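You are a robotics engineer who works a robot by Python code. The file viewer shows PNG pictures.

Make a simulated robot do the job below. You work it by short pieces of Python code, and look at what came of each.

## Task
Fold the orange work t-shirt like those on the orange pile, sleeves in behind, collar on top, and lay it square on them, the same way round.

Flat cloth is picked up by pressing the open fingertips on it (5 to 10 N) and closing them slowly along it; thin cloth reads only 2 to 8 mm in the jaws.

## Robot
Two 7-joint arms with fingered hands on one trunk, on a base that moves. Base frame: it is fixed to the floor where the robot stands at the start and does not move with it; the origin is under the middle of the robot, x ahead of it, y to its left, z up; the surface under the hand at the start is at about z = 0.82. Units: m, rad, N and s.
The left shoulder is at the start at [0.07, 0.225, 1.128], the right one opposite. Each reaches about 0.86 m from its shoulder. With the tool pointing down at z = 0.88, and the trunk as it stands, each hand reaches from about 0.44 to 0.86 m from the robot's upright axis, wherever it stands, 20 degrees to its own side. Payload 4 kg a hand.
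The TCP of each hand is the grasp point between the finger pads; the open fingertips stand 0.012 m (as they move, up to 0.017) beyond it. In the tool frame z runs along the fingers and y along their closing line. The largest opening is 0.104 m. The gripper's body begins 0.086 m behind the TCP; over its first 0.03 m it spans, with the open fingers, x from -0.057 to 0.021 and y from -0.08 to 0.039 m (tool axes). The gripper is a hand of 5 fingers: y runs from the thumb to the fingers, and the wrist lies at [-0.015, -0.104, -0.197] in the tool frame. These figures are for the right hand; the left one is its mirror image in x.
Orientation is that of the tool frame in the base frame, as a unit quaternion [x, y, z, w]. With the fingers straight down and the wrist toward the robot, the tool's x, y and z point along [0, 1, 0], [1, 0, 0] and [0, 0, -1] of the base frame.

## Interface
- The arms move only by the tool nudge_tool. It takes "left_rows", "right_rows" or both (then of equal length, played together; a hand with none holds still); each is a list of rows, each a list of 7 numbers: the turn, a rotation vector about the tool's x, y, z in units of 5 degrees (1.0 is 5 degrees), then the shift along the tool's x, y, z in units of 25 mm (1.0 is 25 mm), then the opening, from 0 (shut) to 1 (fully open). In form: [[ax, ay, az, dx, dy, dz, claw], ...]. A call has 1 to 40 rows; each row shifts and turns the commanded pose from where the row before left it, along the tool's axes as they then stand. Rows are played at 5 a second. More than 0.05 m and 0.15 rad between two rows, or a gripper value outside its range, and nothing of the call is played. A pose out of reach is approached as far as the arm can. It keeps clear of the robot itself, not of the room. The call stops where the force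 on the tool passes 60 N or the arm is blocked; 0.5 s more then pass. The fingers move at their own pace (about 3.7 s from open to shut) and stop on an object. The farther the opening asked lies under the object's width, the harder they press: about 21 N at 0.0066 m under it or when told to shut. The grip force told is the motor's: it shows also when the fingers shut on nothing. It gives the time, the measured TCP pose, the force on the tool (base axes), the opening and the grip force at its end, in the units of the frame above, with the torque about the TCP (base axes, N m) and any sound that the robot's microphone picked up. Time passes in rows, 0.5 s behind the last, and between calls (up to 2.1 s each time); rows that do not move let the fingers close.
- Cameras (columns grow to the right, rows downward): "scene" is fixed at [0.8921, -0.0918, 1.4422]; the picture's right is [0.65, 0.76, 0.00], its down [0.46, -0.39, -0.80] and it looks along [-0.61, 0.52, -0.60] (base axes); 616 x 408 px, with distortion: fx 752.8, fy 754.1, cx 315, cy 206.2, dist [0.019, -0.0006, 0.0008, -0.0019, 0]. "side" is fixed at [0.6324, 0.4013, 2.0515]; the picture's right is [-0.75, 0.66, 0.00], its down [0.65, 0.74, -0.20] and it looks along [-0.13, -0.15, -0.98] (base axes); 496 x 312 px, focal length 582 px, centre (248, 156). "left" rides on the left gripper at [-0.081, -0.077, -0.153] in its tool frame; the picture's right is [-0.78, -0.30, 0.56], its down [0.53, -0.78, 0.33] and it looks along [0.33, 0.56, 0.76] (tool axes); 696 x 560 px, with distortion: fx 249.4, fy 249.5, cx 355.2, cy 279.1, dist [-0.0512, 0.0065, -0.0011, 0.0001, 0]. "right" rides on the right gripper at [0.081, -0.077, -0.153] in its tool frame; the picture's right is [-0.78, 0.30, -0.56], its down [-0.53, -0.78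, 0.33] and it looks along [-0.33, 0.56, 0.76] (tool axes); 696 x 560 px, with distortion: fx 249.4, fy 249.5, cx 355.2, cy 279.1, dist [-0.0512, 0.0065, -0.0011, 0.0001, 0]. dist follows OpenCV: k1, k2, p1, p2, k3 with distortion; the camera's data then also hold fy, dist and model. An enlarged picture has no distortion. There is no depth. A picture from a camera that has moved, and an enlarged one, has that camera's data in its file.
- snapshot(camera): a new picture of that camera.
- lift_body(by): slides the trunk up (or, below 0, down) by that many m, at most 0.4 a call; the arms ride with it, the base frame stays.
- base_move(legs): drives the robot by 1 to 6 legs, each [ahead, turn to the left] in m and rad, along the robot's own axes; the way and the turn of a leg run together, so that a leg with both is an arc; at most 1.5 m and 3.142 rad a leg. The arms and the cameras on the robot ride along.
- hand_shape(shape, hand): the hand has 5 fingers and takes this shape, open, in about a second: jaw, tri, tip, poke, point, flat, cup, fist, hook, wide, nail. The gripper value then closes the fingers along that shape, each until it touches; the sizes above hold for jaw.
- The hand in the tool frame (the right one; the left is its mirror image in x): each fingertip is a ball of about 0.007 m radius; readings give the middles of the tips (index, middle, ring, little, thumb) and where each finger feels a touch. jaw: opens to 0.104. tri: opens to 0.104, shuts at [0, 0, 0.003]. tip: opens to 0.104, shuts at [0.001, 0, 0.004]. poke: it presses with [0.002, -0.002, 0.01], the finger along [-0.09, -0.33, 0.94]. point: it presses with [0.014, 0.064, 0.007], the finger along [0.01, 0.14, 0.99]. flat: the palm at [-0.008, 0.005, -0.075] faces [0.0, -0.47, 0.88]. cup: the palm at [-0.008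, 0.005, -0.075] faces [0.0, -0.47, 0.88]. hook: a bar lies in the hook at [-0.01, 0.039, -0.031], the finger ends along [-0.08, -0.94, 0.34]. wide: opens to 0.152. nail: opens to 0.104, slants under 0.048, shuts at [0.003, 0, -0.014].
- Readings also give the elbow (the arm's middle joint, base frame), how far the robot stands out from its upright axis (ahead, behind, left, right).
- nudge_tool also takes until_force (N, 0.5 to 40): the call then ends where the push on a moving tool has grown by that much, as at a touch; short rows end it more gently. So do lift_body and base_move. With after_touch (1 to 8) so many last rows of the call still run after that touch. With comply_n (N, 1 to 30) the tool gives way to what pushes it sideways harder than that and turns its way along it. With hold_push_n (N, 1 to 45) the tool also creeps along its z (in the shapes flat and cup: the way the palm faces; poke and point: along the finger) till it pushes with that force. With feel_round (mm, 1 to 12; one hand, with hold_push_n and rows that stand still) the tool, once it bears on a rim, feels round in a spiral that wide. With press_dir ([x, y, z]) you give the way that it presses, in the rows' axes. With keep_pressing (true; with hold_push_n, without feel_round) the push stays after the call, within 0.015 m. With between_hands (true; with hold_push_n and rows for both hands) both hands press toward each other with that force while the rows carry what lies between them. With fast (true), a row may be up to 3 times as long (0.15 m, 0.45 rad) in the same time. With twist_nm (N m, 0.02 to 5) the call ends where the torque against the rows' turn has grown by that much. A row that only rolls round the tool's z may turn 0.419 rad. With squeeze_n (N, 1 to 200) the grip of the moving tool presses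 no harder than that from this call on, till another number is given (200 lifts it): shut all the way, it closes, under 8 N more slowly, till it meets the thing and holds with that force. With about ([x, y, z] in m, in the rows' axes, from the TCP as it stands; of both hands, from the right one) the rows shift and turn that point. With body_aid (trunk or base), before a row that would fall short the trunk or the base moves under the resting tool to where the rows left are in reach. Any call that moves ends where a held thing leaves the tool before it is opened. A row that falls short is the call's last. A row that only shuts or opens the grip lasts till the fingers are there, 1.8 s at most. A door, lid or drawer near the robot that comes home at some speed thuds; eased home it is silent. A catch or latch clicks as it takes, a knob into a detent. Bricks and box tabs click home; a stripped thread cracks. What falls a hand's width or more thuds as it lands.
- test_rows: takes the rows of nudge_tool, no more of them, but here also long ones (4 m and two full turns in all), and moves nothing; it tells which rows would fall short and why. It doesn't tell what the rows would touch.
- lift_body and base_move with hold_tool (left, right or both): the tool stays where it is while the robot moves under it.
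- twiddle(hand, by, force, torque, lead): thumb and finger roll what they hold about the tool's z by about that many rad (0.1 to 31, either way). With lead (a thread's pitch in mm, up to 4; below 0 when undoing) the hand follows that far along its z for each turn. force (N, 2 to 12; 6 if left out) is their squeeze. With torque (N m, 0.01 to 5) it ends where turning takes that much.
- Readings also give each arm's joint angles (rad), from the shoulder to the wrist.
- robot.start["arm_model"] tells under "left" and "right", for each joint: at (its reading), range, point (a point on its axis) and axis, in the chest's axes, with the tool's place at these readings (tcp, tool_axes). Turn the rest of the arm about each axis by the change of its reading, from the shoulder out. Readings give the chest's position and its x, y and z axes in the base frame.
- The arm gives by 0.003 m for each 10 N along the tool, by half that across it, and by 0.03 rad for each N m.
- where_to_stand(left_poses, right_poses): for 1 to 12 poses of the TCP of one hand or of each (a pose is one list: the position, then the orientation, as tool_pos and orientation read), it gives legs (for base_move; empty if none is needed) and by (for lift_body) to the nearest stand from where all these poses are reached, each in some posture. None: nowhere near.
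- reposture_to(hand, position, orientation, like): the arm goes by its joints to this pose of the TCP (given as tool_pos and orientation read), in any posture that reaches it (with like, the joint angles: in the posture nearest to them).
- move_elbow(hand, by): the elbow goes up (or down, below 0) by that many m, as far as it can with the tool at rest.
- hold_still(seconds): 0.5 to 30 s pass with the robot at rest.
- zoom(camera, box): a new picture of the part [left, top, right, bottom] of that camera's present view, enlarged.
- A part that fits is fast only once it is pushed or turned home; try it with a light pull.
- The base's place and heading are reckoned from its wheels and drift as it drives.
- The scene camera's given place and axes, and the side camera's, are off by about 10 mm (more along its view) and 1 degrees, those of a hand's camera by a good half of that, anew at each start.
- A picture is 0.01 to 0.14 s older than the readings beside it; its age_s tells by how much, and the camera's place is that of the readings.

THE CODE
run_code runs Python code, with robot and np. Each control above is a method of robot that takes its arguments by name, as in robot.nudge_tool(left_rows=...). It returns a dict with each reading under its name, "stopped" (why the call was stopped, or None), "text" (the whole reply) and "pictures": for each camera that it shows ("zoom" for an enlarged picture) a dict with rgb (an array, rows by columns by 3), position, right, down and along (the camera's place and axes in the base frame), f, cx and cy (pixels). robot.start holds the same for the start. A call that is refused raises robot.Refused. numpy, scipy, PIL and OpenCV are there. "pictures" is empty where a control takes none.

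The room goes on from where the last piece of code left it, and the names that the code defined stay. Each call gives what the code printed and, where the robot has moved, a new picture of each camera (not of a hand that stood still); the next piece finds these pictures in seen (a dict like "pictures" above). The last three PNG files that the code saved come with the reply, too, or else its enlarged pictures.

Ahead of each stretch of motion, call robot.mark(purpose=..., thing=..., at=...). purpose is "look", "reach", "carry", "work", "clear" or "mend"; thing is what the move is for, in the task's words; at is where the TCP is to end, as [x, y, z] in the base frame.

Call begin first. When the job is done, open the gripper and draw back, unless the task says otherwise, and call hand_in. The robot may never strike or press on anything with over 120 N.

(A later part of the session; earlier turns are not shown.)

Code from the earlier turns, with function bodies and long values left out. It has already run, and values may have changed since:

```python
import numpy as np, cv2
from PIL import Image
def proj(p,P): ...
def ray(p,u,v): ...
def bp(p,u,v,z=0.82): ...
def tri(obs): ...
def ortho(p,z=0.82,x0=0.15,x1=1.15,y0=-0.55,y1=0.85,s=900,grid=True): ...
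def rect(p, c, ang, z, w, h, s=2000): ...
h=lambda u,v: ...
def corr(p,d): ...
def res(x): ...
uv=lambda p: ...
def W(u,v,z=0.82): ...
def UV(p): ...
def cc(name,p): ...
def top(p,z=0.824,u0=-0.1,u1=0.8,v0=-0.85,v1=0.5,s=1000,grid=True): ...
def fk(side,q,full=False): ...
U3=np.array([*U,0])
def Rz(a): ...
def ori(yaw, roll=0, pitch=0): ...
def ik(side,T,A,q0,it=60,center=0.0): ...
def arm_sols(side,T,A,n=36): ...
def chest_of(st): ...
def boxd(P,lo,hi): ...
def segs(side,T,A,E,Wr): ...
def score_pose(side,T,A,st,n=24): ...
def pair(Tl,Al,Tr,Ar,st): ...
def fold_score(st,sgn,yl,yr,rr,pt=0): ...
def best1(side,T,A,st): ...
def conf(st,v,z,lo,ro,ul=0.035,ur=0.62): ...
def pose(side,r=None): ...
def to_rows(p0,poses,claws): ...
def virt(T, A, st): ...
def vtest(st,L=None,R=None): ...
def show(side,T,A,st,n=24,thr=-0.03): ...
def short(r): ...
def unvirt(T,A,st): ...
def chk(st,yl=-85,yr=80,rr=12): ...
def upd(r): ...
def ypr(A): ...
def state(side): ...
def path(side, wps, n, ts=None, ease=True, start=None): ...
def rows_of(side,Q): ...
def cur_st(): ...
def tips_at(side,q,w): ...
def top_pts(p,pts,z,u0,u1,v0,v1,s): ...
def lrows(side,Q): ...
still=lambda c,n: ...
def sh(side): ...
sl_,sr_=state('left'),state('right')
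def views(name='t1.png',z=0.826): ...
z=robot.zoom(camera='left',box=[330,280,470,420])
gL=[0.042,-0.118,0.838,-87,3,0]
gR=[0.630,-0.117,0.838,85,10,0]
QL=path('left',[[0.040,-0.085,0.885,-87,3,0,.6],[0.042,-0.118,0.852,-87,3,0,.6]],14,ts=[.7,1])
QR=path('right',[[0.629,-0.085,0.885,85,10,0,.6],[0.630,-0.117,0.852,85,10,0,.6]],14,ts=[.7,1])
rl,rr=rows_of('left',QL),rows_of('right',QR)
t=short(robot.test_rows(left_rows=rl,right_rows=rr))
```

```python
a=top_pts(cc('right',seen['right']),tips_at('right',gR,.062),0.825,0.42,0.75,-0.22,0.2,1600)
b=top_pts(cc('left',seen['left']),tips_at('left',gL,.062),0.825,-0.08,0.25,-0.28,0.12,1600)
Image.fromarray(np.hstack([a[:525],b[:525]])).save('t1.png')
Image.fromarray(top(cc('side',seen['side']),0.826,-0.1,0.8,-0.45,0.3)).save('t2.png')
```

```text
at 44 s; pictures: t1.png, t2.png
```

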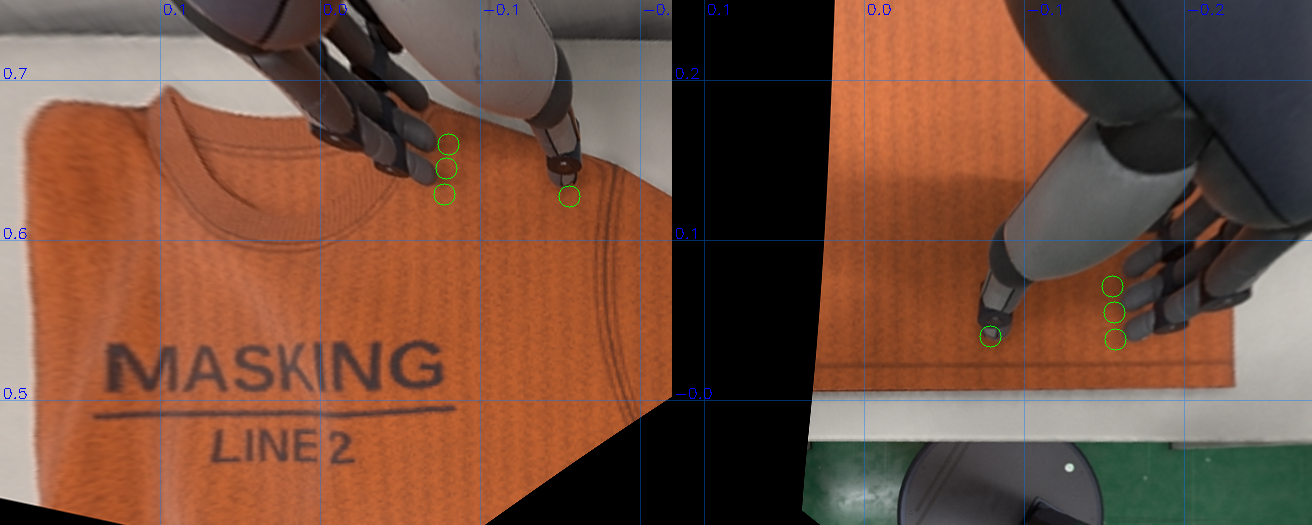

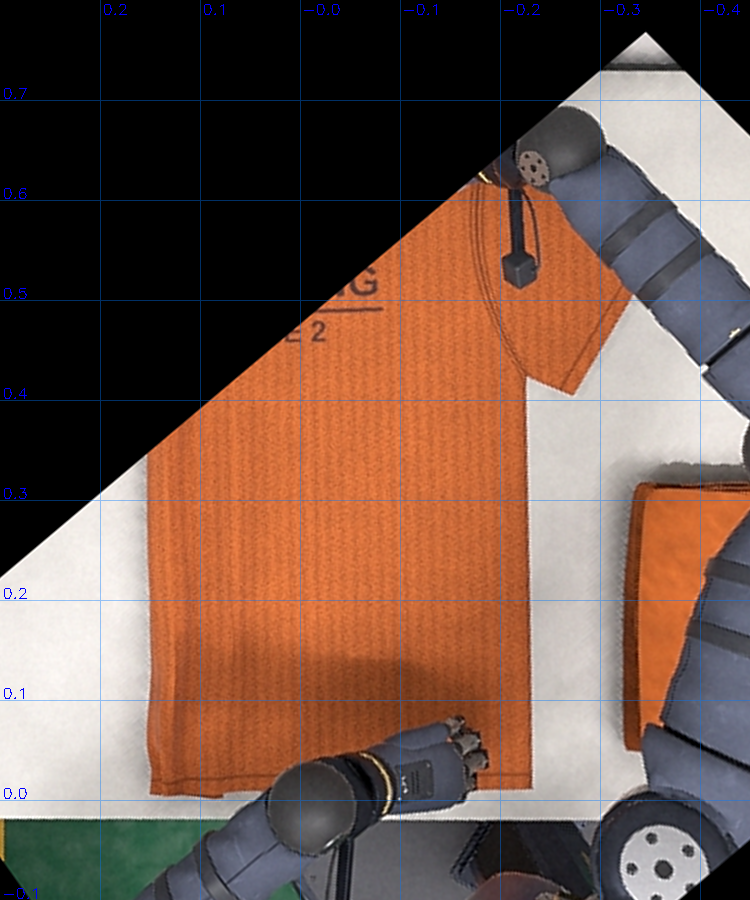

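```python
QL=path('left',[[0.042,-0.121,0.835,-87,3,0,.6]],4);QR=path('right',[[0.630,-0.116,0.835,85,10,0,.6]],4)
QL[:,6]=.6;QR[:,6]=.6
r=upd(robot.nudge_tool(left_rows=rows_of('left',QL),right_rows=rows_of('right',QR)))
robot.mark(purpose='work',thing='orange work t-shirt, pinch the right fold line',at=[float(x) for x in W(0.042,-0.085,0.833)])
n=15;cl=np.linspace(.6,0,n+1)[1:]
rl=still(.6,5)+[[0,0,0,0,-0.037/n/.025,0,float(c)] for c in cl]+still(0,3)
rr=still(.6,5)+[[0,0,0,0,0.029/n/.025,0,float(c)] for c in cl]+still(0,3)
r=upd(robot.nudge_tool(left_rows=rl,right_rows=rr,hold_push_n=7.5))
print(r['left_fingertips'],r['right_fingertips'])
z=robot.zoom(camera='left',box=[310,240,440,370]);Image.fromarray(z['pictures']['zoom']['rgb']).save('t2.png')
z=robot.zoom(camera='right',box=[280,250,440,410]);Image.fromarray(z['pictures']['zoom']['rgb']).save('t3.png')
views()
```

```text
left 4 max step 0.005 m 0.003 rad
right 4 max step 0.005 m 0.002 rad
t 45.0 stopped None
left uvz [ 0.0411 -0.1212  0.8358] F [-0.5, 0.0, 2.6] w 0.0619 g 0.1 q [1.162, 0.003, -1.557, 1.897, 1.625, -1.229, -0.695]
right uvz [ 0.629  -0.116   0.8356] F [-0.8, -0.4, -1.2] w 0.0643 g 0.0 q [1.15, 1.417, -1.386, 1.114, 2.1, -0.806, -1.096]
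base [-0.1744 -0.2218] 57.6 chest z 1.1275
t 50.1 stopped None
left uvz [ 0.0381 -0.085   0.8327] F [-1.4, -0.8, 10.1] w 0.0079 g 20.9 q [1.162, 0.086, -1.531, 1.88, 1.676, -1.262, -0.798]
right uvz [ 0.6327 -0.0879  0.8342] F [-1.2, -1.9, 5.7] w 0.0083 g 21.2 q [1.164, 1.342, -1.372, 1.054, 2.061, -0.81, -1.065]
base [-0.1744 -0.2218] 57.6 chest z 1.1276
[[-0.0055, 0.0134, 0.0041], [0.0104, 0.0105, 0.0022], [0.0279, 0.0076, -0.0005], [0.0431, 0.0094, -0.0121], [-0.0014, 0.0005, -0.0012]] [[0.0045, 0.012, 0.0042], [-0.0095, 0.0113, 0.0038], [-0.028, 0.0057, 0.0003], [-0.0435, 0.0081, -0.0119], [0.0016, -0.0022, -0.001]]
at 50 s; pictures: scene, right, left, side, t2.png, t3.png, t1.png
```

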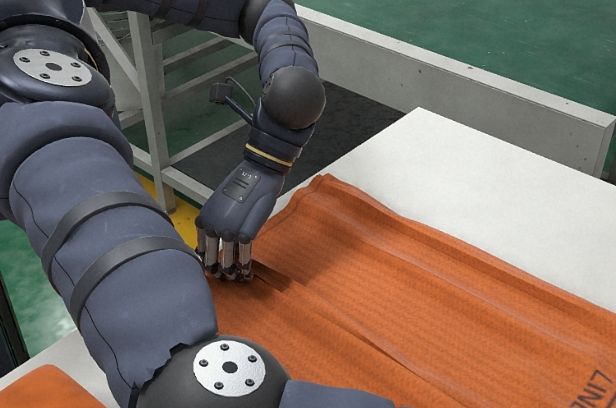

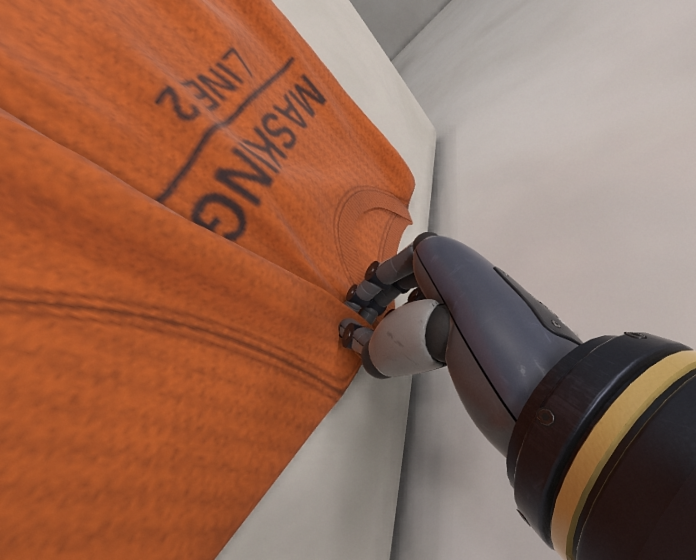

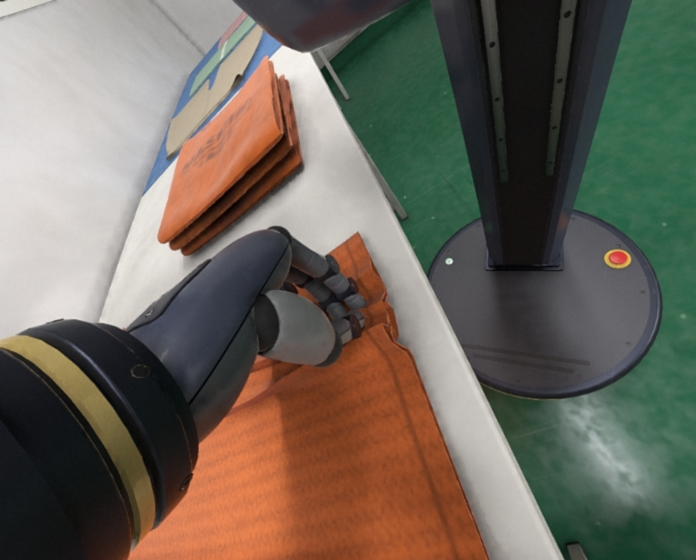

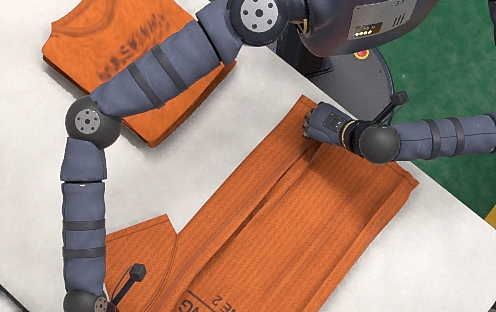

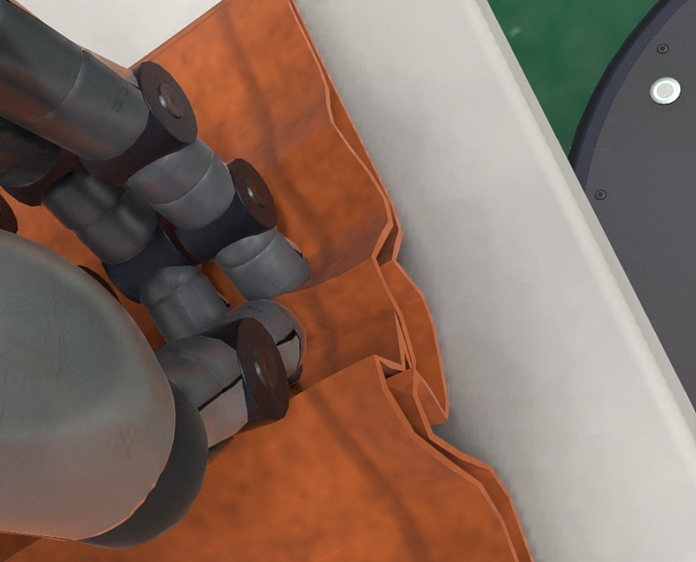

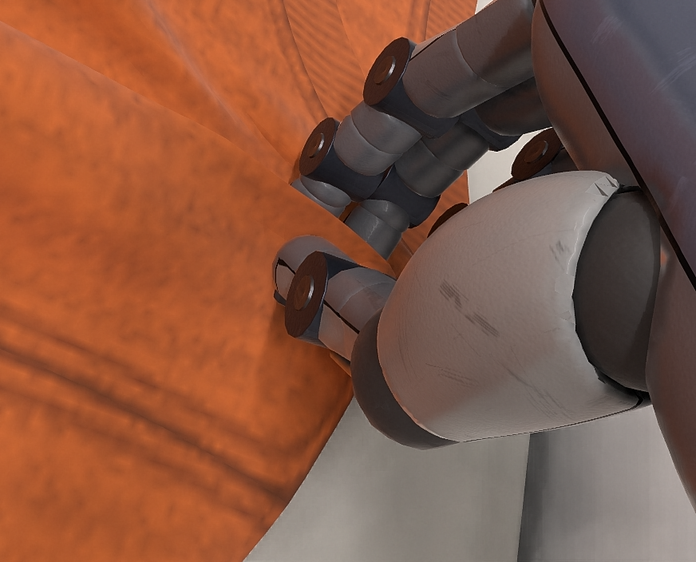

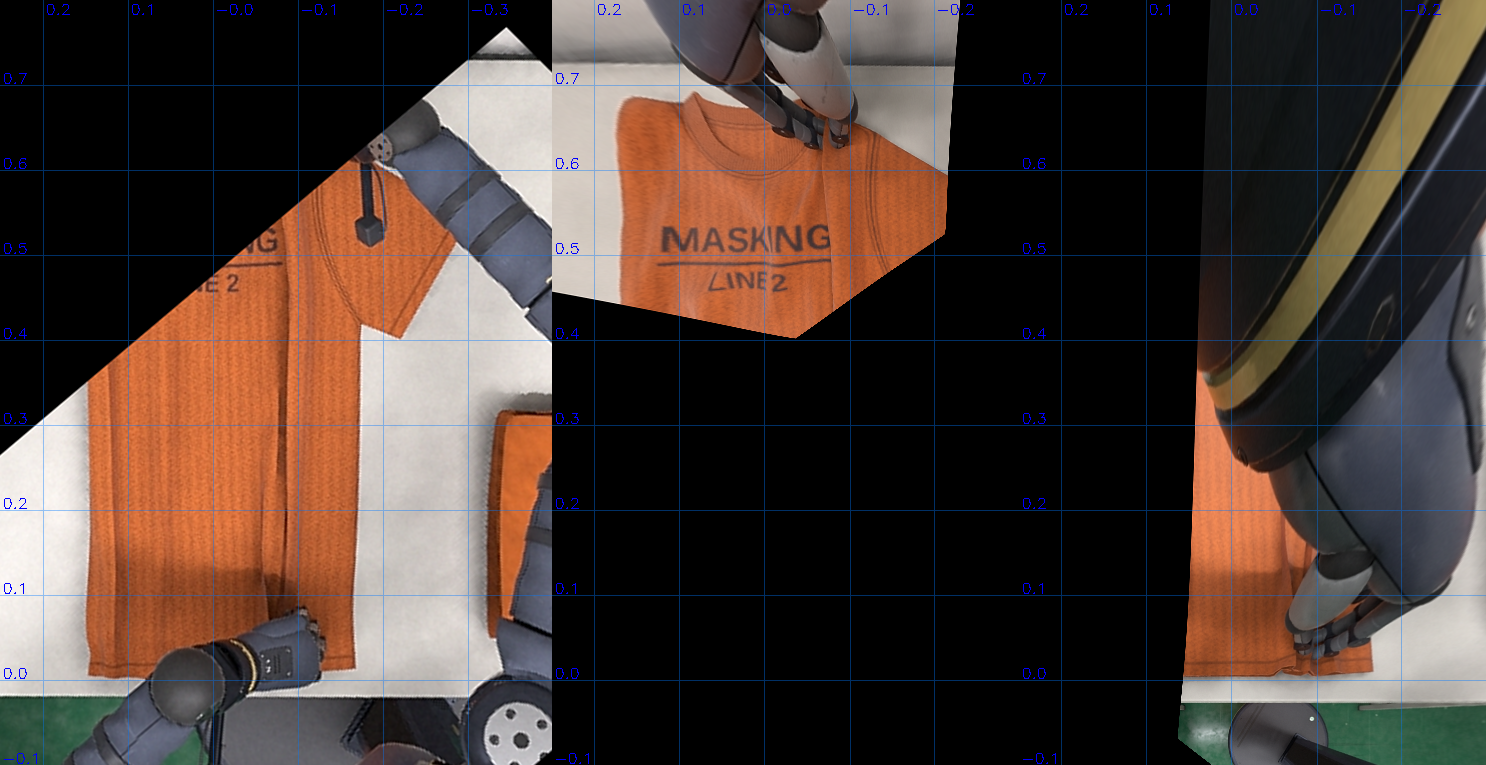

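```python
print(r['text'])
z=robot.zoom(camera='left',box=[325,280,405,350]);Image.fromarray(z['pictures']['zoom']['rgb']).save('t2.png')
z=robot.zoom(camera='scene',box=[180,225,320,320]);Image.fromarray(z['pictures']['zoom']['rgb']).save('t3.png')
```

```text
t: 50.1
left_tool_pos: [0.2987, 0.2755, 0.8327]
left_orientation: [0.995, 0.1, -0.025, 0.004]
left_ft_force: [-1.4, -0.8, 10.1]
left_mean force: [-0.06, -1.71, 8.51]
left_ft_torque: [0.25, -0.16, -0.04]
left_width: 0.0079
left_gripper_force: 20.9
left_shape: jaw
left_fingertips: [[-0.0055, 0.0134, 0.0041], [0.0104, 0.0105, 0.0022], [0.0279, 0.0076, -0.0005], [0.0431, 0.0094, -0.0121], [-0.0014, 0.0005, -0.0012]]
left_joint angles: [1.162, 0.086, -1.531, 1.88, 1.676, -1.262, -0.798]
left_elbow: [0.039, 0.544, 0.997]
right_tool_pos: [0.8872, 0.3605, 0.8342]
right_orientation: [-0.032, 0.996, 0.01, 0.088]
right_ft_force: [-1.2, -1.9, 5.7]
right_mean force: [-1.79, -2.23, 6.56]
right_ft_torque: [0.31, -0.21, 0.0]
right_width: 0.0083
right_gripper_force: 21.2
right_shape: jaw
right_fingertips: [[0.0045, 0.012, 0.0042], [-0.0095, 0.0113, 0.0038], [-0.028, 0.0057, 0.0003], [-0.0435, 0.0081, -0.0119], [0.0016, -0.0022, -0.001]]
right_joint angles: [1.164, 1.342, -1.372, 1.054, 2.061, -0.81, -1.065]
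right_elbow: [0.663, 0.036, 1.094]
left joints allow a turn about the tool's z of: [1.396, -1.571]
right joints allow a turn about the tool's z of: [0.349, -0.698]
trunk travel left (down, up): [-0.623, 0.317]
robot x, y, heading: [0.1087, 0.1088, 1.153]
stands out: [0.6, 0.27, 0.31, 0.71]
chest position: [0.1015, 0.1073, 1.1276]
chest axes: [[0.4001, 0.9165, 0.0016], [-0.9165, 0.4001, -0.0009], [-0.0014, -0.0011, 1.0]]
at 50 s; pictures: t2.png, t3.png
```

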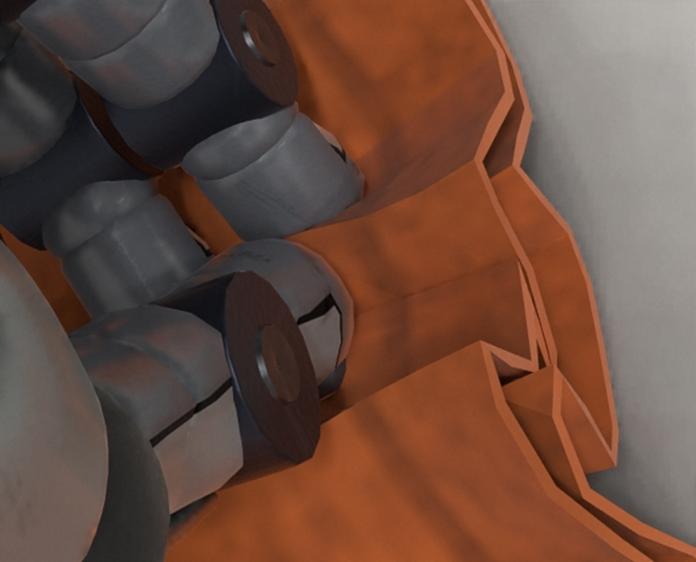

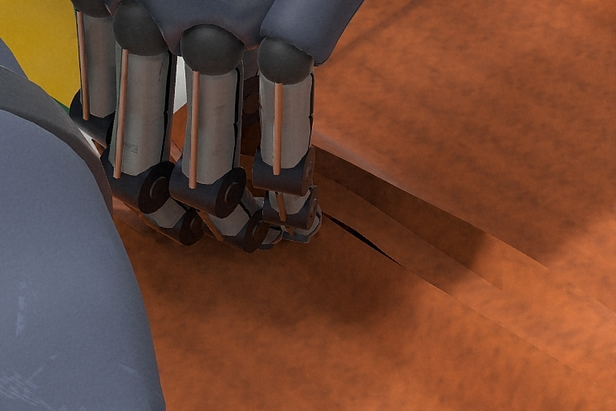

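```python
robot.mark(purpose='work',thing='orange work t-shirt, fold right side and sleeve behind',at=[float(x) for x in W(0.039,-0.072,0.865)])
QL=path('left',[[0.039,-0.074,0.868,-87,3,0,0]],5,start=sh('left'))
QR=path('right',[[0.633,-0.076,0.868,85,10,0,0]],5,start=sh('right'))
r=upd(robot.nudge_tool(left_rows=rows_of('left',QL),right_rows=rows_of('right',QR)))
z=robot.zoom(camera='left',box=[310,250,450,390]);Image.fromarray(z['pictures']['zoom']['rgb']).save('t2.png')
z=robot.zoom(camera='scene',box=[160,190,340,320]);Image.fromarray(z['pictures']['zoom']['rgb']).save('t3.png')
```

```text
left 5 max step 0.010 m 0.001 rad
right 5 max step 0.009 m 0.004 rad
t 51.9 stopped None
left uvz [ 0.0407 -0.0727  0.864 ] F [1.1, -0.8, -0.3] w 0.0041 g 21.1 q [1.213, 0.094, -1.468, 1.895, 1.733, -1.311, -0.778]
right uvz [ 0.6333 -0.0756  0.862 ] F [-0.3, -1.1, -1.8] w 0.0061 g 21.3 q [1.243, 1.326, -1.354, 1.061, 1.957, -0.897, -0.972]
base [-0.1744 -0.2218] 57.6 chest z 1.1275
at 52 s; pictures: scene, right, left, side, t2.png, t3.png
```

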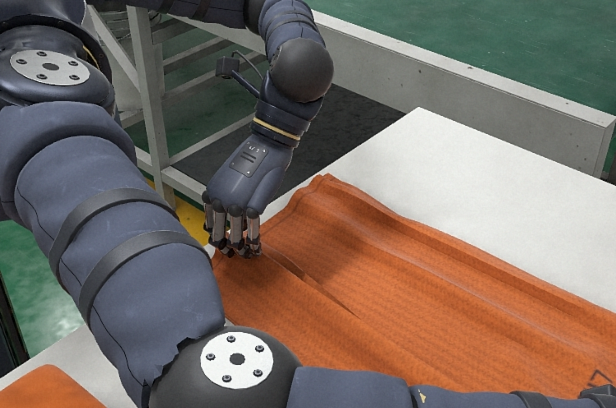

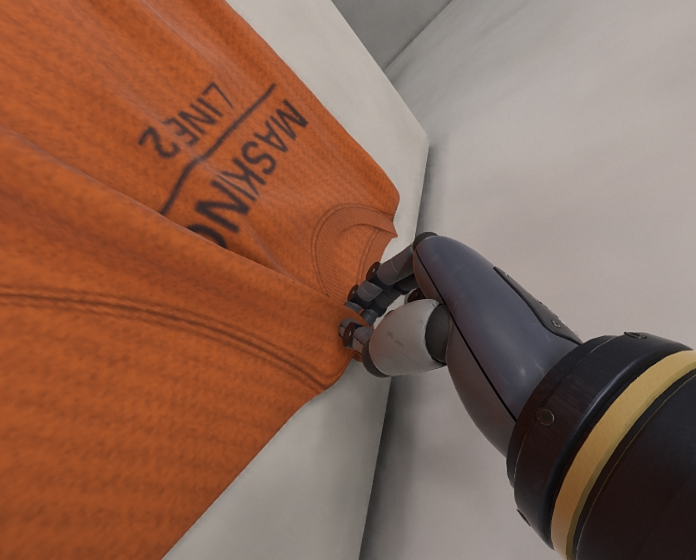

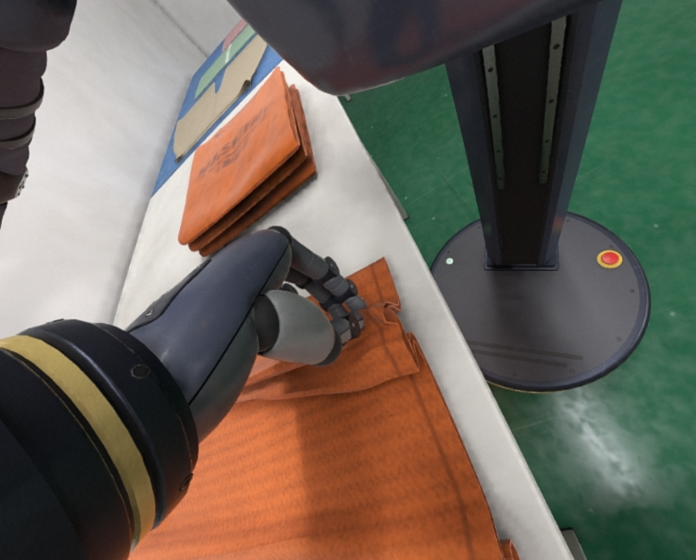

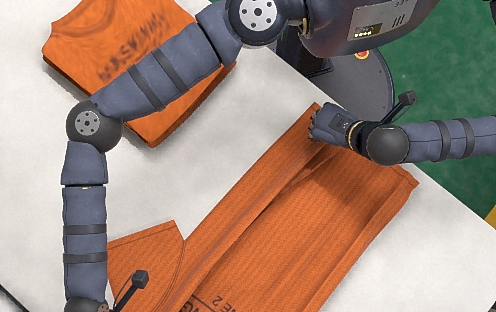

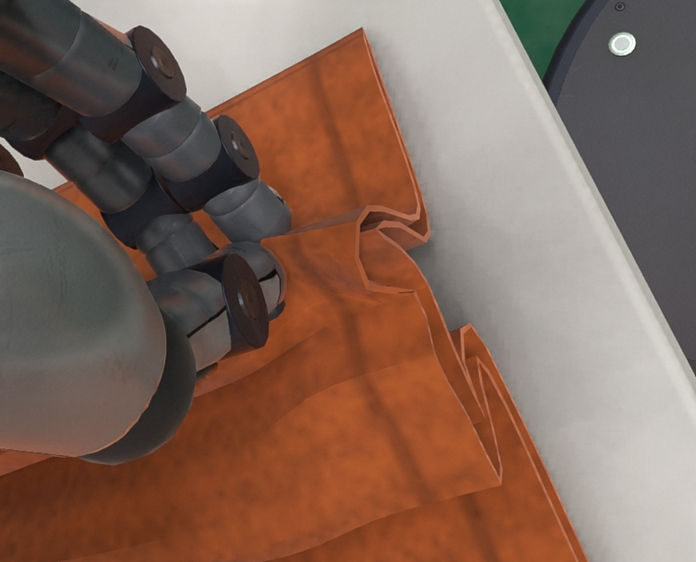

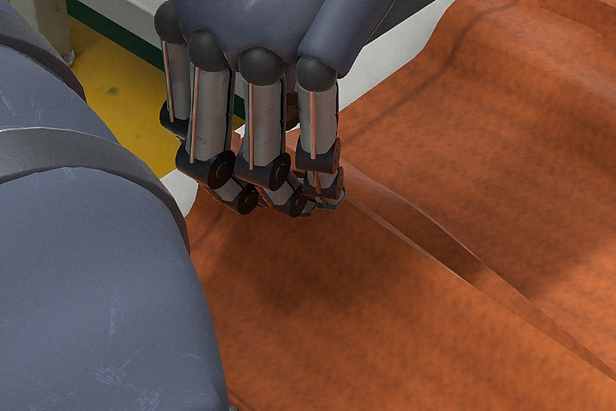

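```python
z=robot.zoom(camera='left',box=[310,250,450,390]);zl=cc('left',z['pictures']['zoom'])
def on_u(p,px,u):
    rr_=ray(p,*px);t=(u-UV(p['position'])[0])/(rr_@U3);return UV(p['position']+t*rr_)
print('corner',UV(bp(zl,363,28,0.823)).round(4))
for u in(0.008,0.012):
    pr=np.array([on_u(zl,px,u) for px in[(363,28),(420,205),(416,219),(385,208),(365,210),(357,235),(362,288),(414,292),(440,360),(500,483),(485,415),(466,325),(585,560)]])
    print(pr.round(3)[:,1:].T, np.cumsum(np.linalg.norm(np.diff(pr,axis=0),axis=1)).round(3))
print(r['left_fingertips'])
views()
```

```text
corner [ 0.0065 -0.1377  0.823 ]
[[-0.142 -0.084 -0.078 -0.074 -0.07  -0.062 -0.051 -0.056 -0.044 -0.023
  -0.036 -0.055 -0.011]
 [ 0.817  0.831  0.839  0.857  0.87   0.879  0.885  0.859  0.859  0.852
   0.845  0.833  0.816]] [0.06  0.07  0.089 0.102 0.114 0.127 0.154 0.166 0.188 0.203 0.226 0.273]
[[-0.155 -0.091 -0.085 -0.081 -0.076 -0.068 -0.056 -0.062 -0.048 -0.025
  -0.039 -0.06  -0.012]
 [ 0.799  0.815  0.823  0.844  0.857  0.867  0.874  0.846  0.846  0.838
   0.83   0.817  0.799]] [0.065 0.076 0.096 0.111 0.124 0.138 0.167 0.181 0.204 0.22  0.245 0.296]
[[-0.0052, 0.0131, 0.0049], [0.0112, 0.0089, 0.0032], [0.0281, 0.0057, 0.0009], [0.0427, 0.0073, -0.0122], [-0.0002, 0.0003, -0.0001]]
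at 52 s; pictures: t1.png
```

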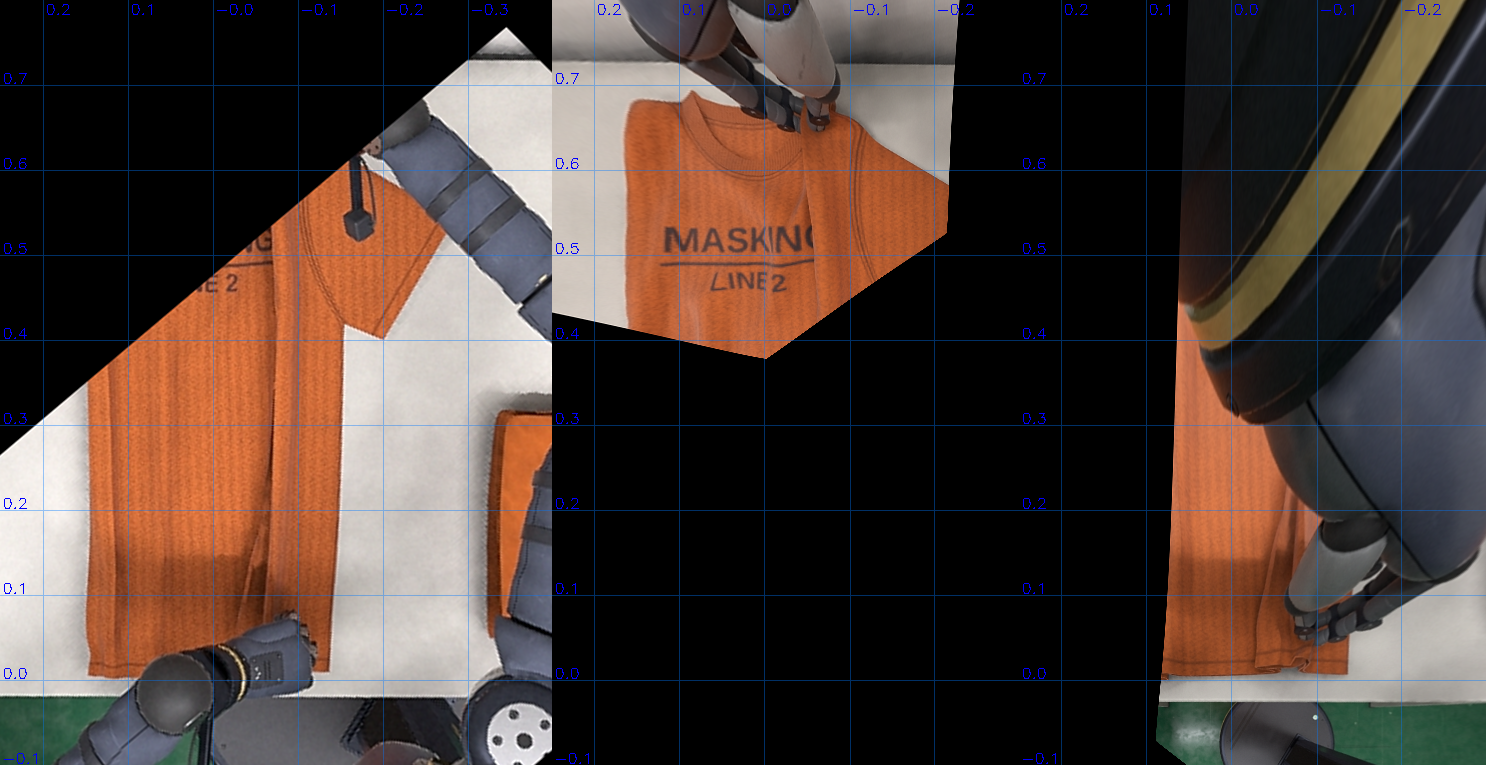

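```python
robot.mark(purpose='mend',thing='orange work t-shirt, grip the hem anew',at=[float(x) for x in W(0.043,-0.10,0.86)])
Q1=path('left',[[0.043,-0.118,0.839,-87,3,0,0]],6,start=sh('left'))
Q2=path('left',[[0.043,-0.118,0.846,-87,2,-1,.25],[0.043,-0.106,0.866,-87,1,-3,.62]],11,ts=[.4,1],ease=False,start=Q1[-1])
r=upd(robot.nudge_tool(left_rows=rows_of('left',np.vstack([Q1,Q2]))))
z=robot.zoom(camera='left',box=[310,240,450,400]);zl=cc('left',z['pictures']['zoom']);Image.fromarray(zl['rgb']).save('t2.png')
z=robot.zoom(camera='scene',box=[160,190,340,320]);Image.fromarray(z['pictures']['zoom']['rgb']).save('t3.png')
views()
```

```text
left 17 max step 0.011 m 0.006 rad
t 56.0 stopped None
left uvz [ 0.0424 -0.1057  0.8654] F [-0.1, -1.4, 0.5] w 0.0639 g 0.1 q [1.227, 0.01, -1.501, 1.943, 1.634, -1.283, -0.651]
right uvz [ 0.6332 -0.0754  0.8617] F [-1.1, -0.5, -1.5] w 0.0061 g 21.2 q [1.241, 1.326, -1.354, 1.061, 1.958, -0.895, -0.974]
base [-0.1744 -0.2218] 57.6 chest z 1.1275
at 56 s; pictures: scene, left, side, t2.png, t3.png, t1.png
```

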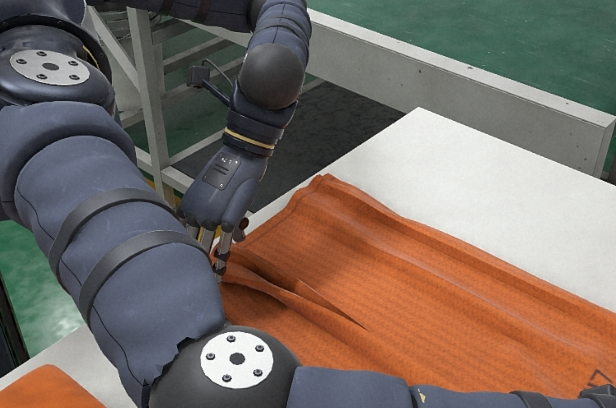

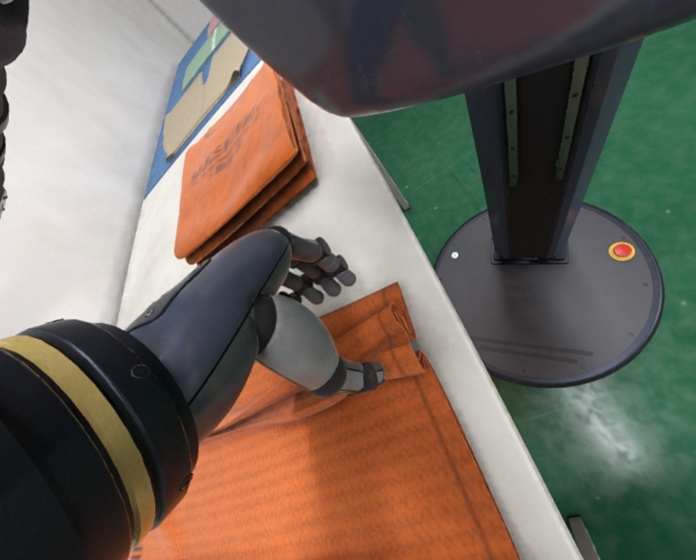

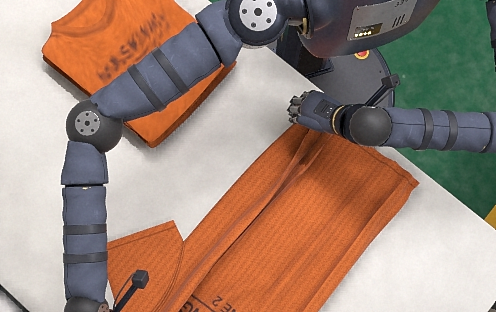

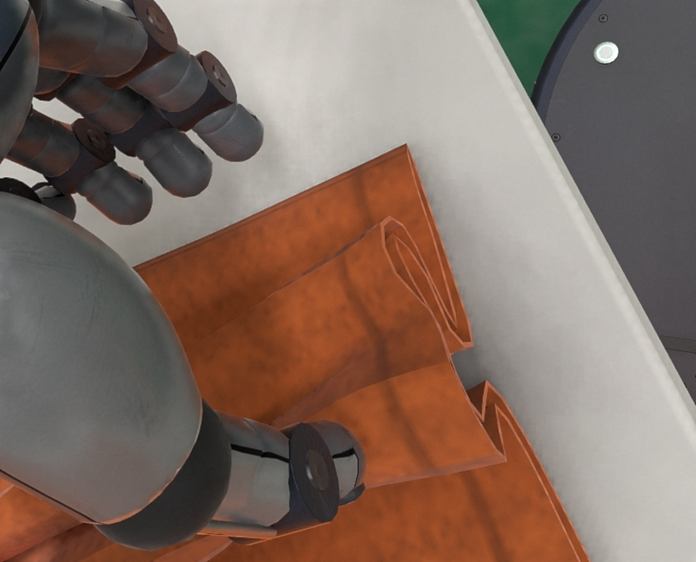

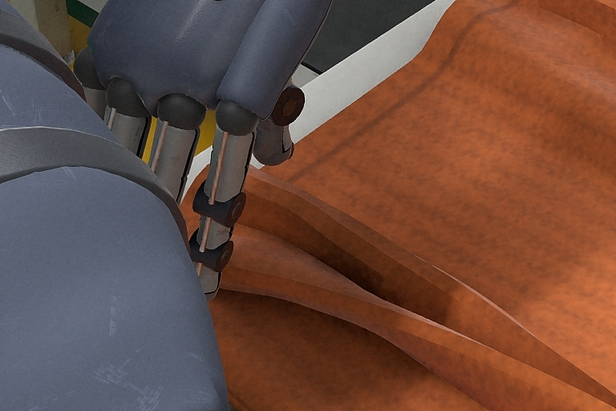

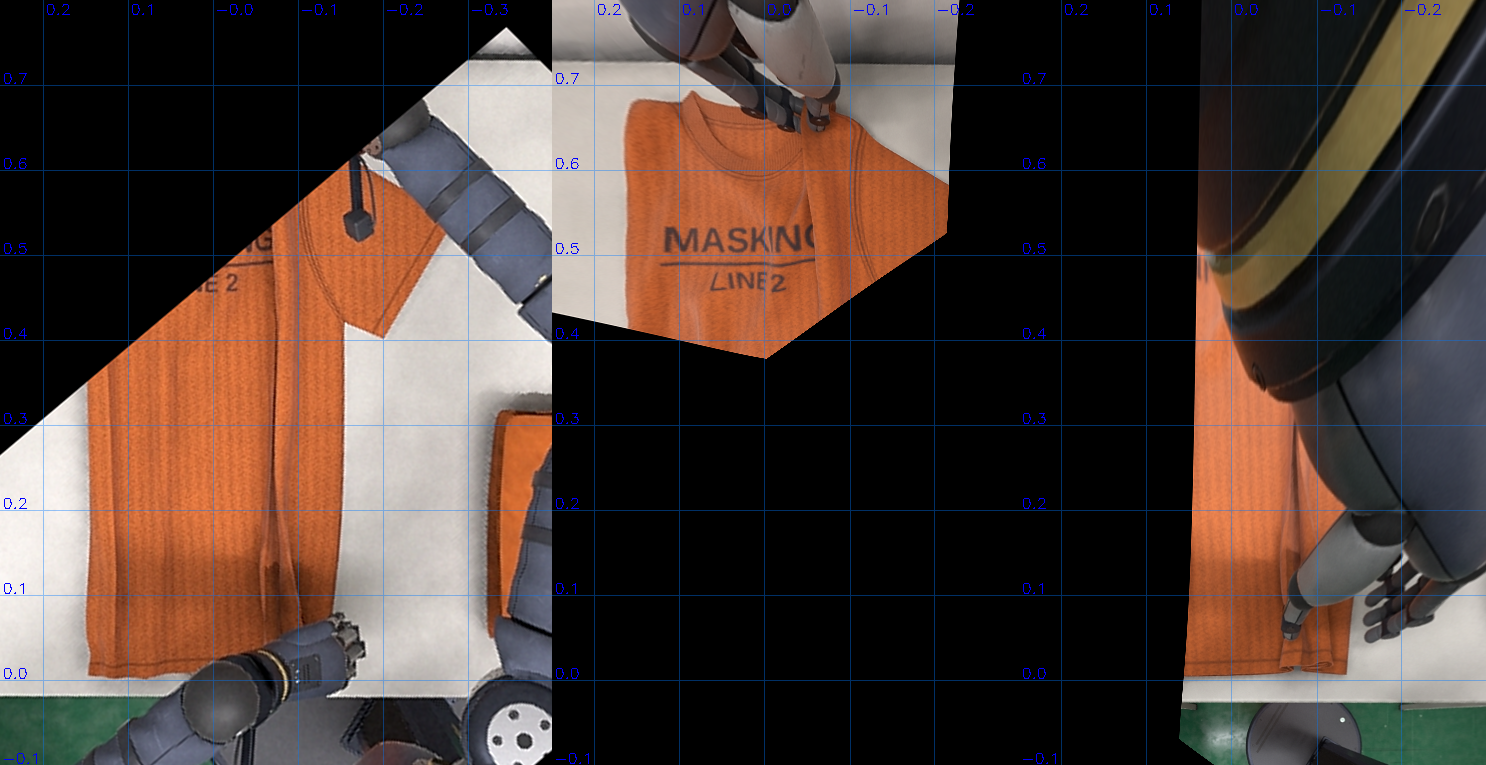

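```python
robot.mark(purpose='mend',thing='orange work t-shirt, smooth the pleat at the hem',at=[float(x) for x in W(0.043,-0.172,0.842)])
Q1=path('left',[[0.045,-0.090,0.8435,-87,1,-14,.62]],6);Q1[:,6]=.62
Q2=path('left',[[0.043,-0.172,0.8435,-87,1,-14,.62]],9,start=Q1[-1])
Q3=path('left',[[0.043,-0.165,0.862,-87,1,-8,.56],[0.043,-0.122,0.858,-87,1,3,.5]],8,ts=[.35,1],start=Q2[-1])
t=short(robot.test_rows(left_rows=rows_of('left',np.vstack([Q1,Q2,Q3]))));print(t)
if 'every row' in t:
    r=upd(robot.nudge_tool(left_rows=rows_of('left',Q1)))
    z=robot.zoom(camera='left',box=[310,240,450,400]);Image.fromarray(z['pictures']['zoom']['rgb']).save('t2.png')
```

```text
left 23 max step 0.012 m 0.048 rad
every row is in reach
left 6 max step 0.006 m 0.040 rad
t 57.4 stopped None
left uvz [ 0.0453 -0.09    0.8442] F [1.1, 0.4, 1.5] w 0.0641 g 0.0 q [1.297, -0.051, -1.593, 1.922, 1.541, -1.325, -0.578]
right uvz [ 0.6334 -0.0755  0.8615] F [-0.3, -0.4, -1.4] w 0.0061 g 21.1 q [1.239, 1.325, -1.354, 1.059, 1.96, -0.894, -0.976]
base [-0.1744 -0.2218] 57.6 chest z 1.1287
at 57 s; pictures: scene, left, side, t2.png
```

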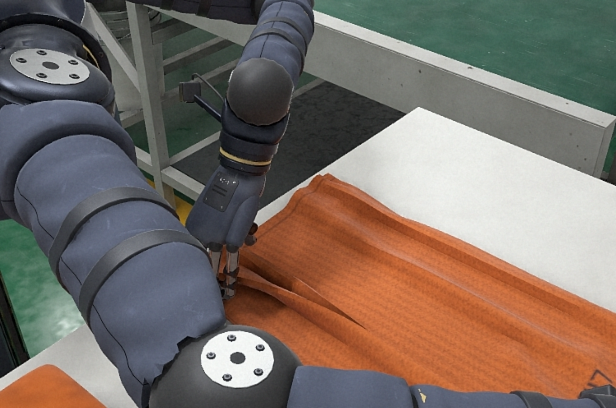

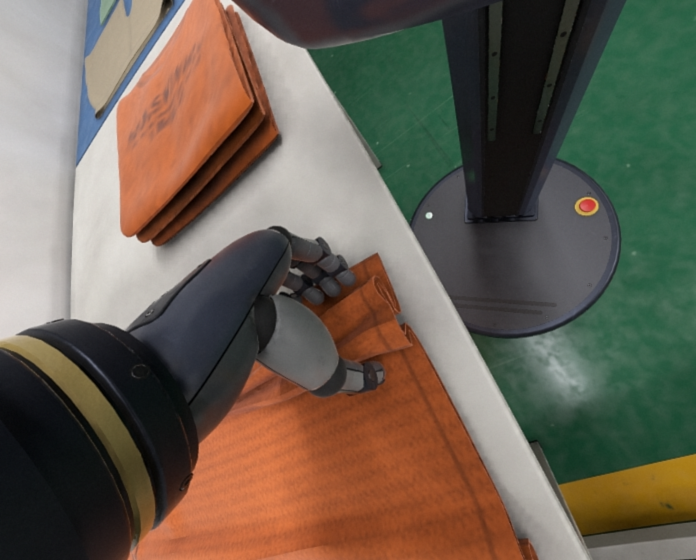

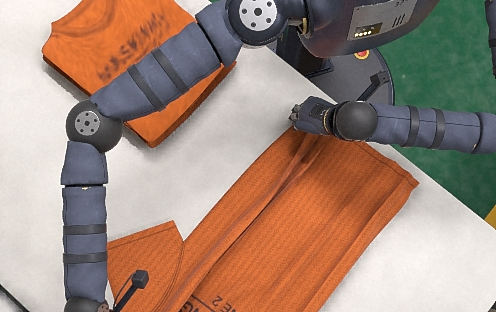

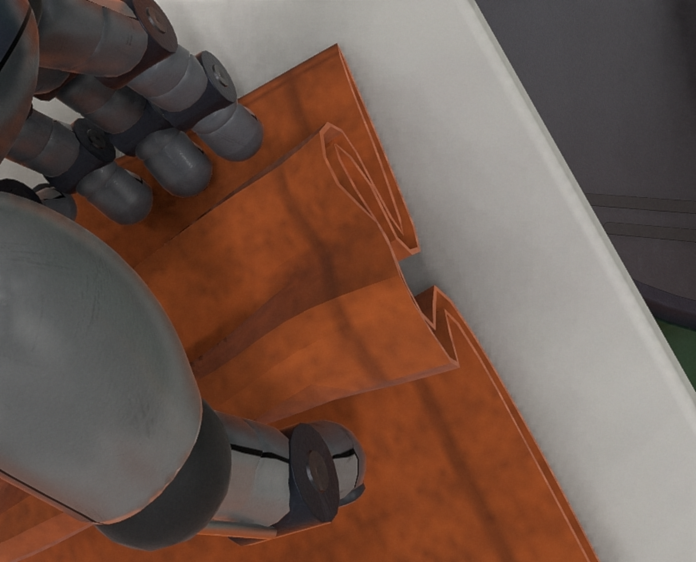

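```python
s0=state('left');s0[6]=.62
Q2=path('left',[[0.043,-0.172,s0[2],-87,1,-14,.62]],10,start=s0)
r=upd(robot.nudge_tool(left_rows=still(.62,5)+rows_of('left',Q2),hold_push_n=5))
z=robot.zoom(camera='left',box=[310,240,450,400]);Image.fromarray(z['pictures']['zoom']['rgb']).save('t2.png')
views()
```

```text
left 10 max step 0.011 m 0.000 rad
t 60.9 stopped None
left uvz [ 0.0429 -0.1711  0.8417] F [0.0, 3.7, 12.1] w 0.065 g 0.1 q [1.257, -0.246, -1.641, 1.904, 1.454, -1.297, -0.391]
right uvz [ 0.6329 -0.0751  0.8619] F [-0.8, -0.4, -1.4] w 0.0061 g 20.6 q [1.239, 1.325, -1.354, 1.061, 1.96, -0.894, -0.976]
base [-0.1744 -0.2218] 57.6 chest z 1.1287
at 61 s; pictures: scene, left, side, t2.png, t1.png
```

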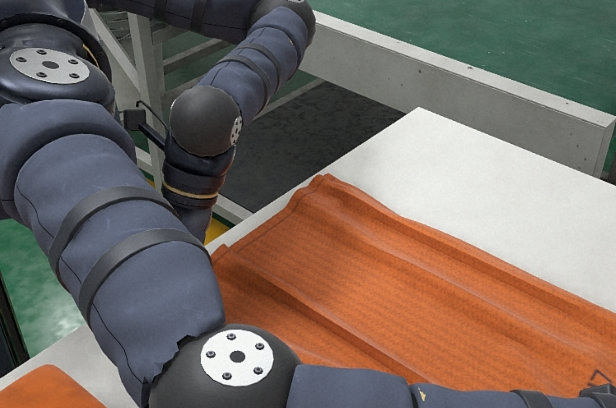

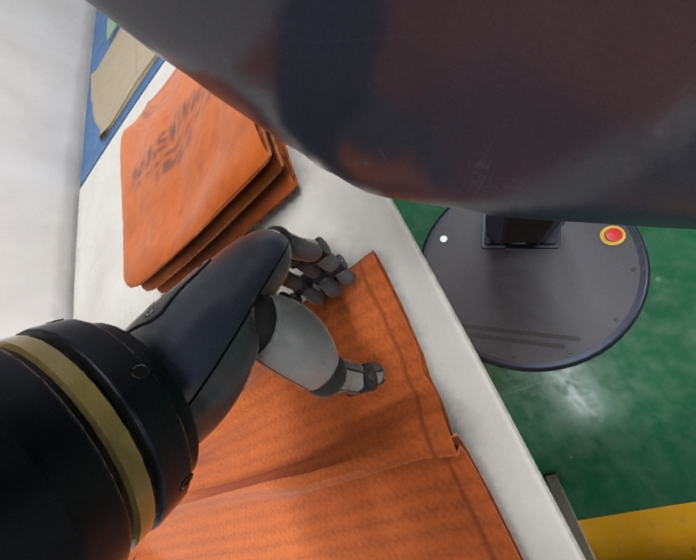

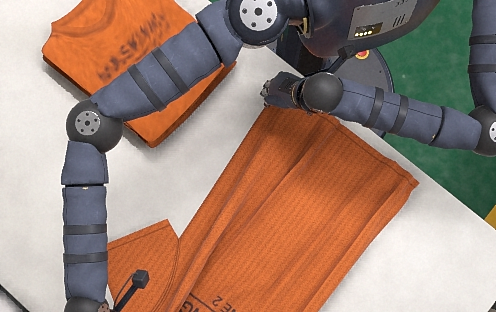

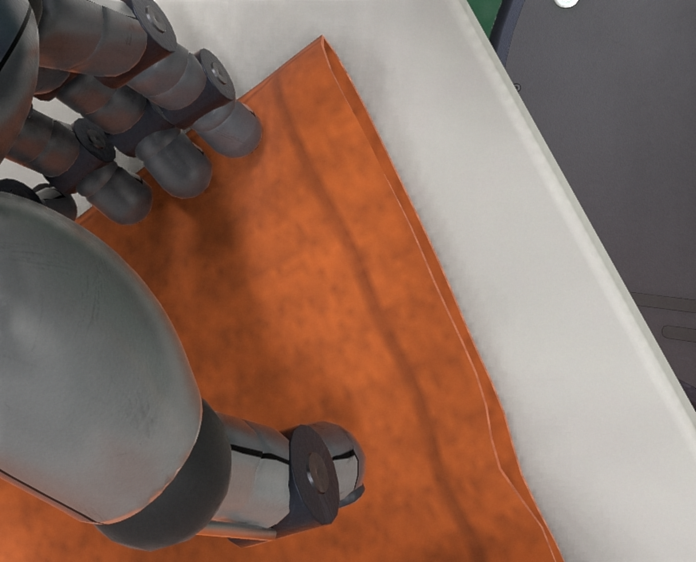

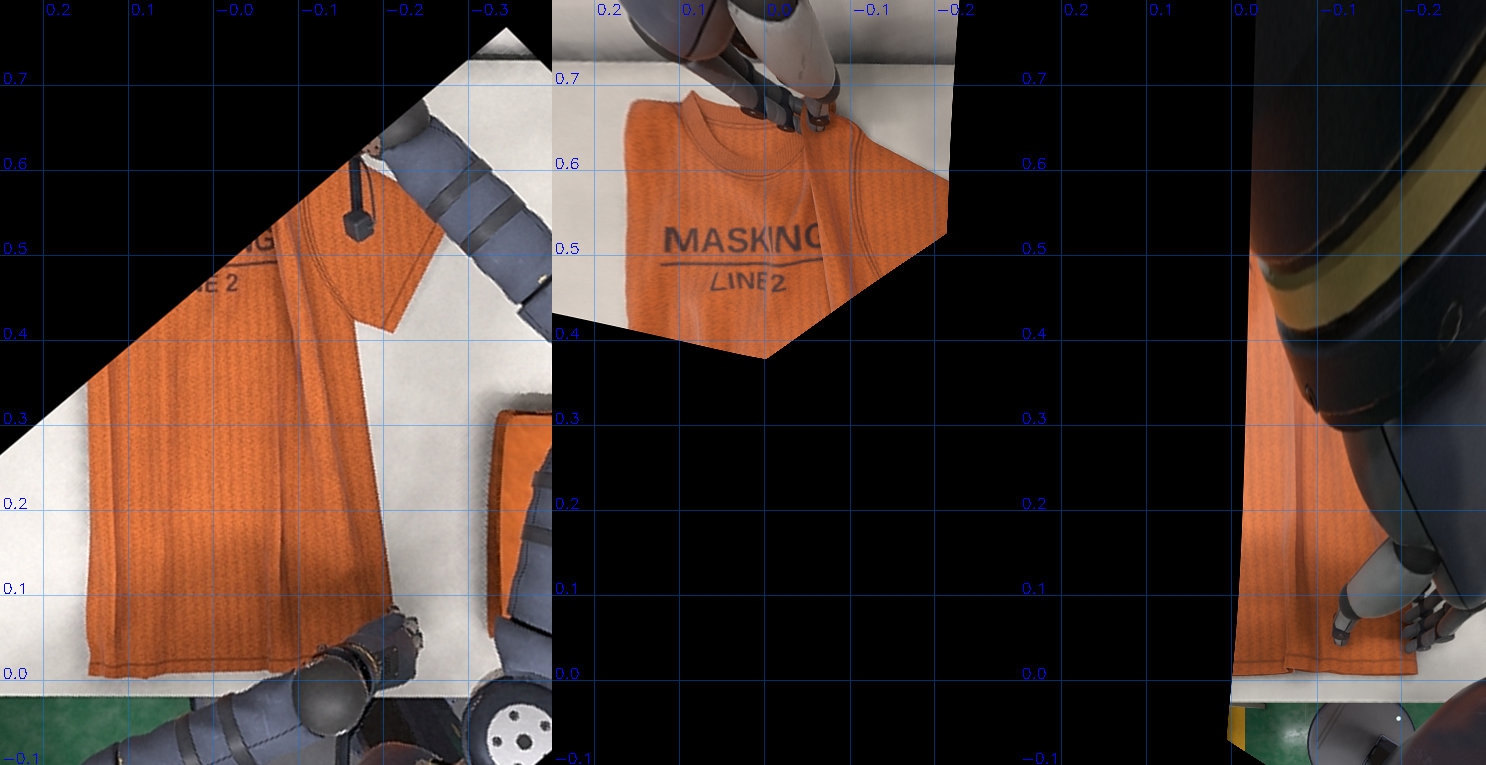

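```python
s0=state('left');s0[6]=.62
Q3=path('left',[[0.044,-0.163,0.857,-87,1,-9,.6],[0.045,-0.120,0.850,-87,1,0,.58],[0.045,-0.113,0.8375,-87,1,2,.58]],11,ts=[.25,.72,1],start=s0)
r=upd(robot.nudge_tool(left_rows=rows_of('left',Q3)))
print(state('left').round(4))
n=14;cl=np.linspace(.58,0,n+1)[1:]
rl=still(.58,7)+[[0,0,0,0,(-0.020/(n-2)/.025 if i>=2 else 0),0,float(c)] for i,c in enumerate(cl)]+still(0,3)
r=upd(robot.nudge_tool(left_rows=rl,hold_push_n=9))
print(r['left_fingertips'])
z=robot.zoom(camera='left',box=[310,240,440,370]);Image.fromarray(z['pictures']['zoom']['rgb']).save('t2.png')
views()
```

```text
left 11 max step 0.014 m 0.044 rad
t 63.7 stopped None
left uvz [ 0.0446 -0.1129  0.8343] F [-0.8, -0.2, 2.5] w 0.0608 g 0.0 q [1.114, 0.031, -1.517, 1.897, 1.597, -1.257, -0.738]
right uvz [ 0.6333 -0.0754  0.8617] F [-1.9, 0.6, -1.1] w 0.0061 g 21.1 q [1.239, 1.325, -1.354, 1.061, 1.96, -0.894, -0.976]
base [-0.1744 -0.2218] 57.6 chest z 1.1286
[ 4.46000e-02 -1.12900e-01  8.34300e-01 -8.70111e+01  1.35730e+00
  8.99900e-01  5.84600e-01]
t 69.5 stopped None
left uvz [ 0.0442 -0.0942  0.8325] F [0.9, -2.3, 9.7] w 0.0124 g 20.9 q [1.112, 0.075, -1.499, 1.887, 1.627, -1.269, -0.799]
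right uvz [ 0.6331 -0.0757  0.8619] F [-0.6, -0.9, -1.0] w 0.0061 g 21.5 q [1.239, 1.325, -1.354, 1.061, 1.96, -0.894, -0.976]
base [-0.1744 -0.2218] 57.6 chest z 1.1286
[[-0.0063, 0.0152, 0.0045], [0.0111, 0.0139, 0.0027], [0.0279, 0.0112, -0.0006], [0.043, 0.0125, -0.0118], [-0.0023, -0.0017, -0.0012]]
at 70 s; pictures: scene, left, side, t2.png, t1.png
```

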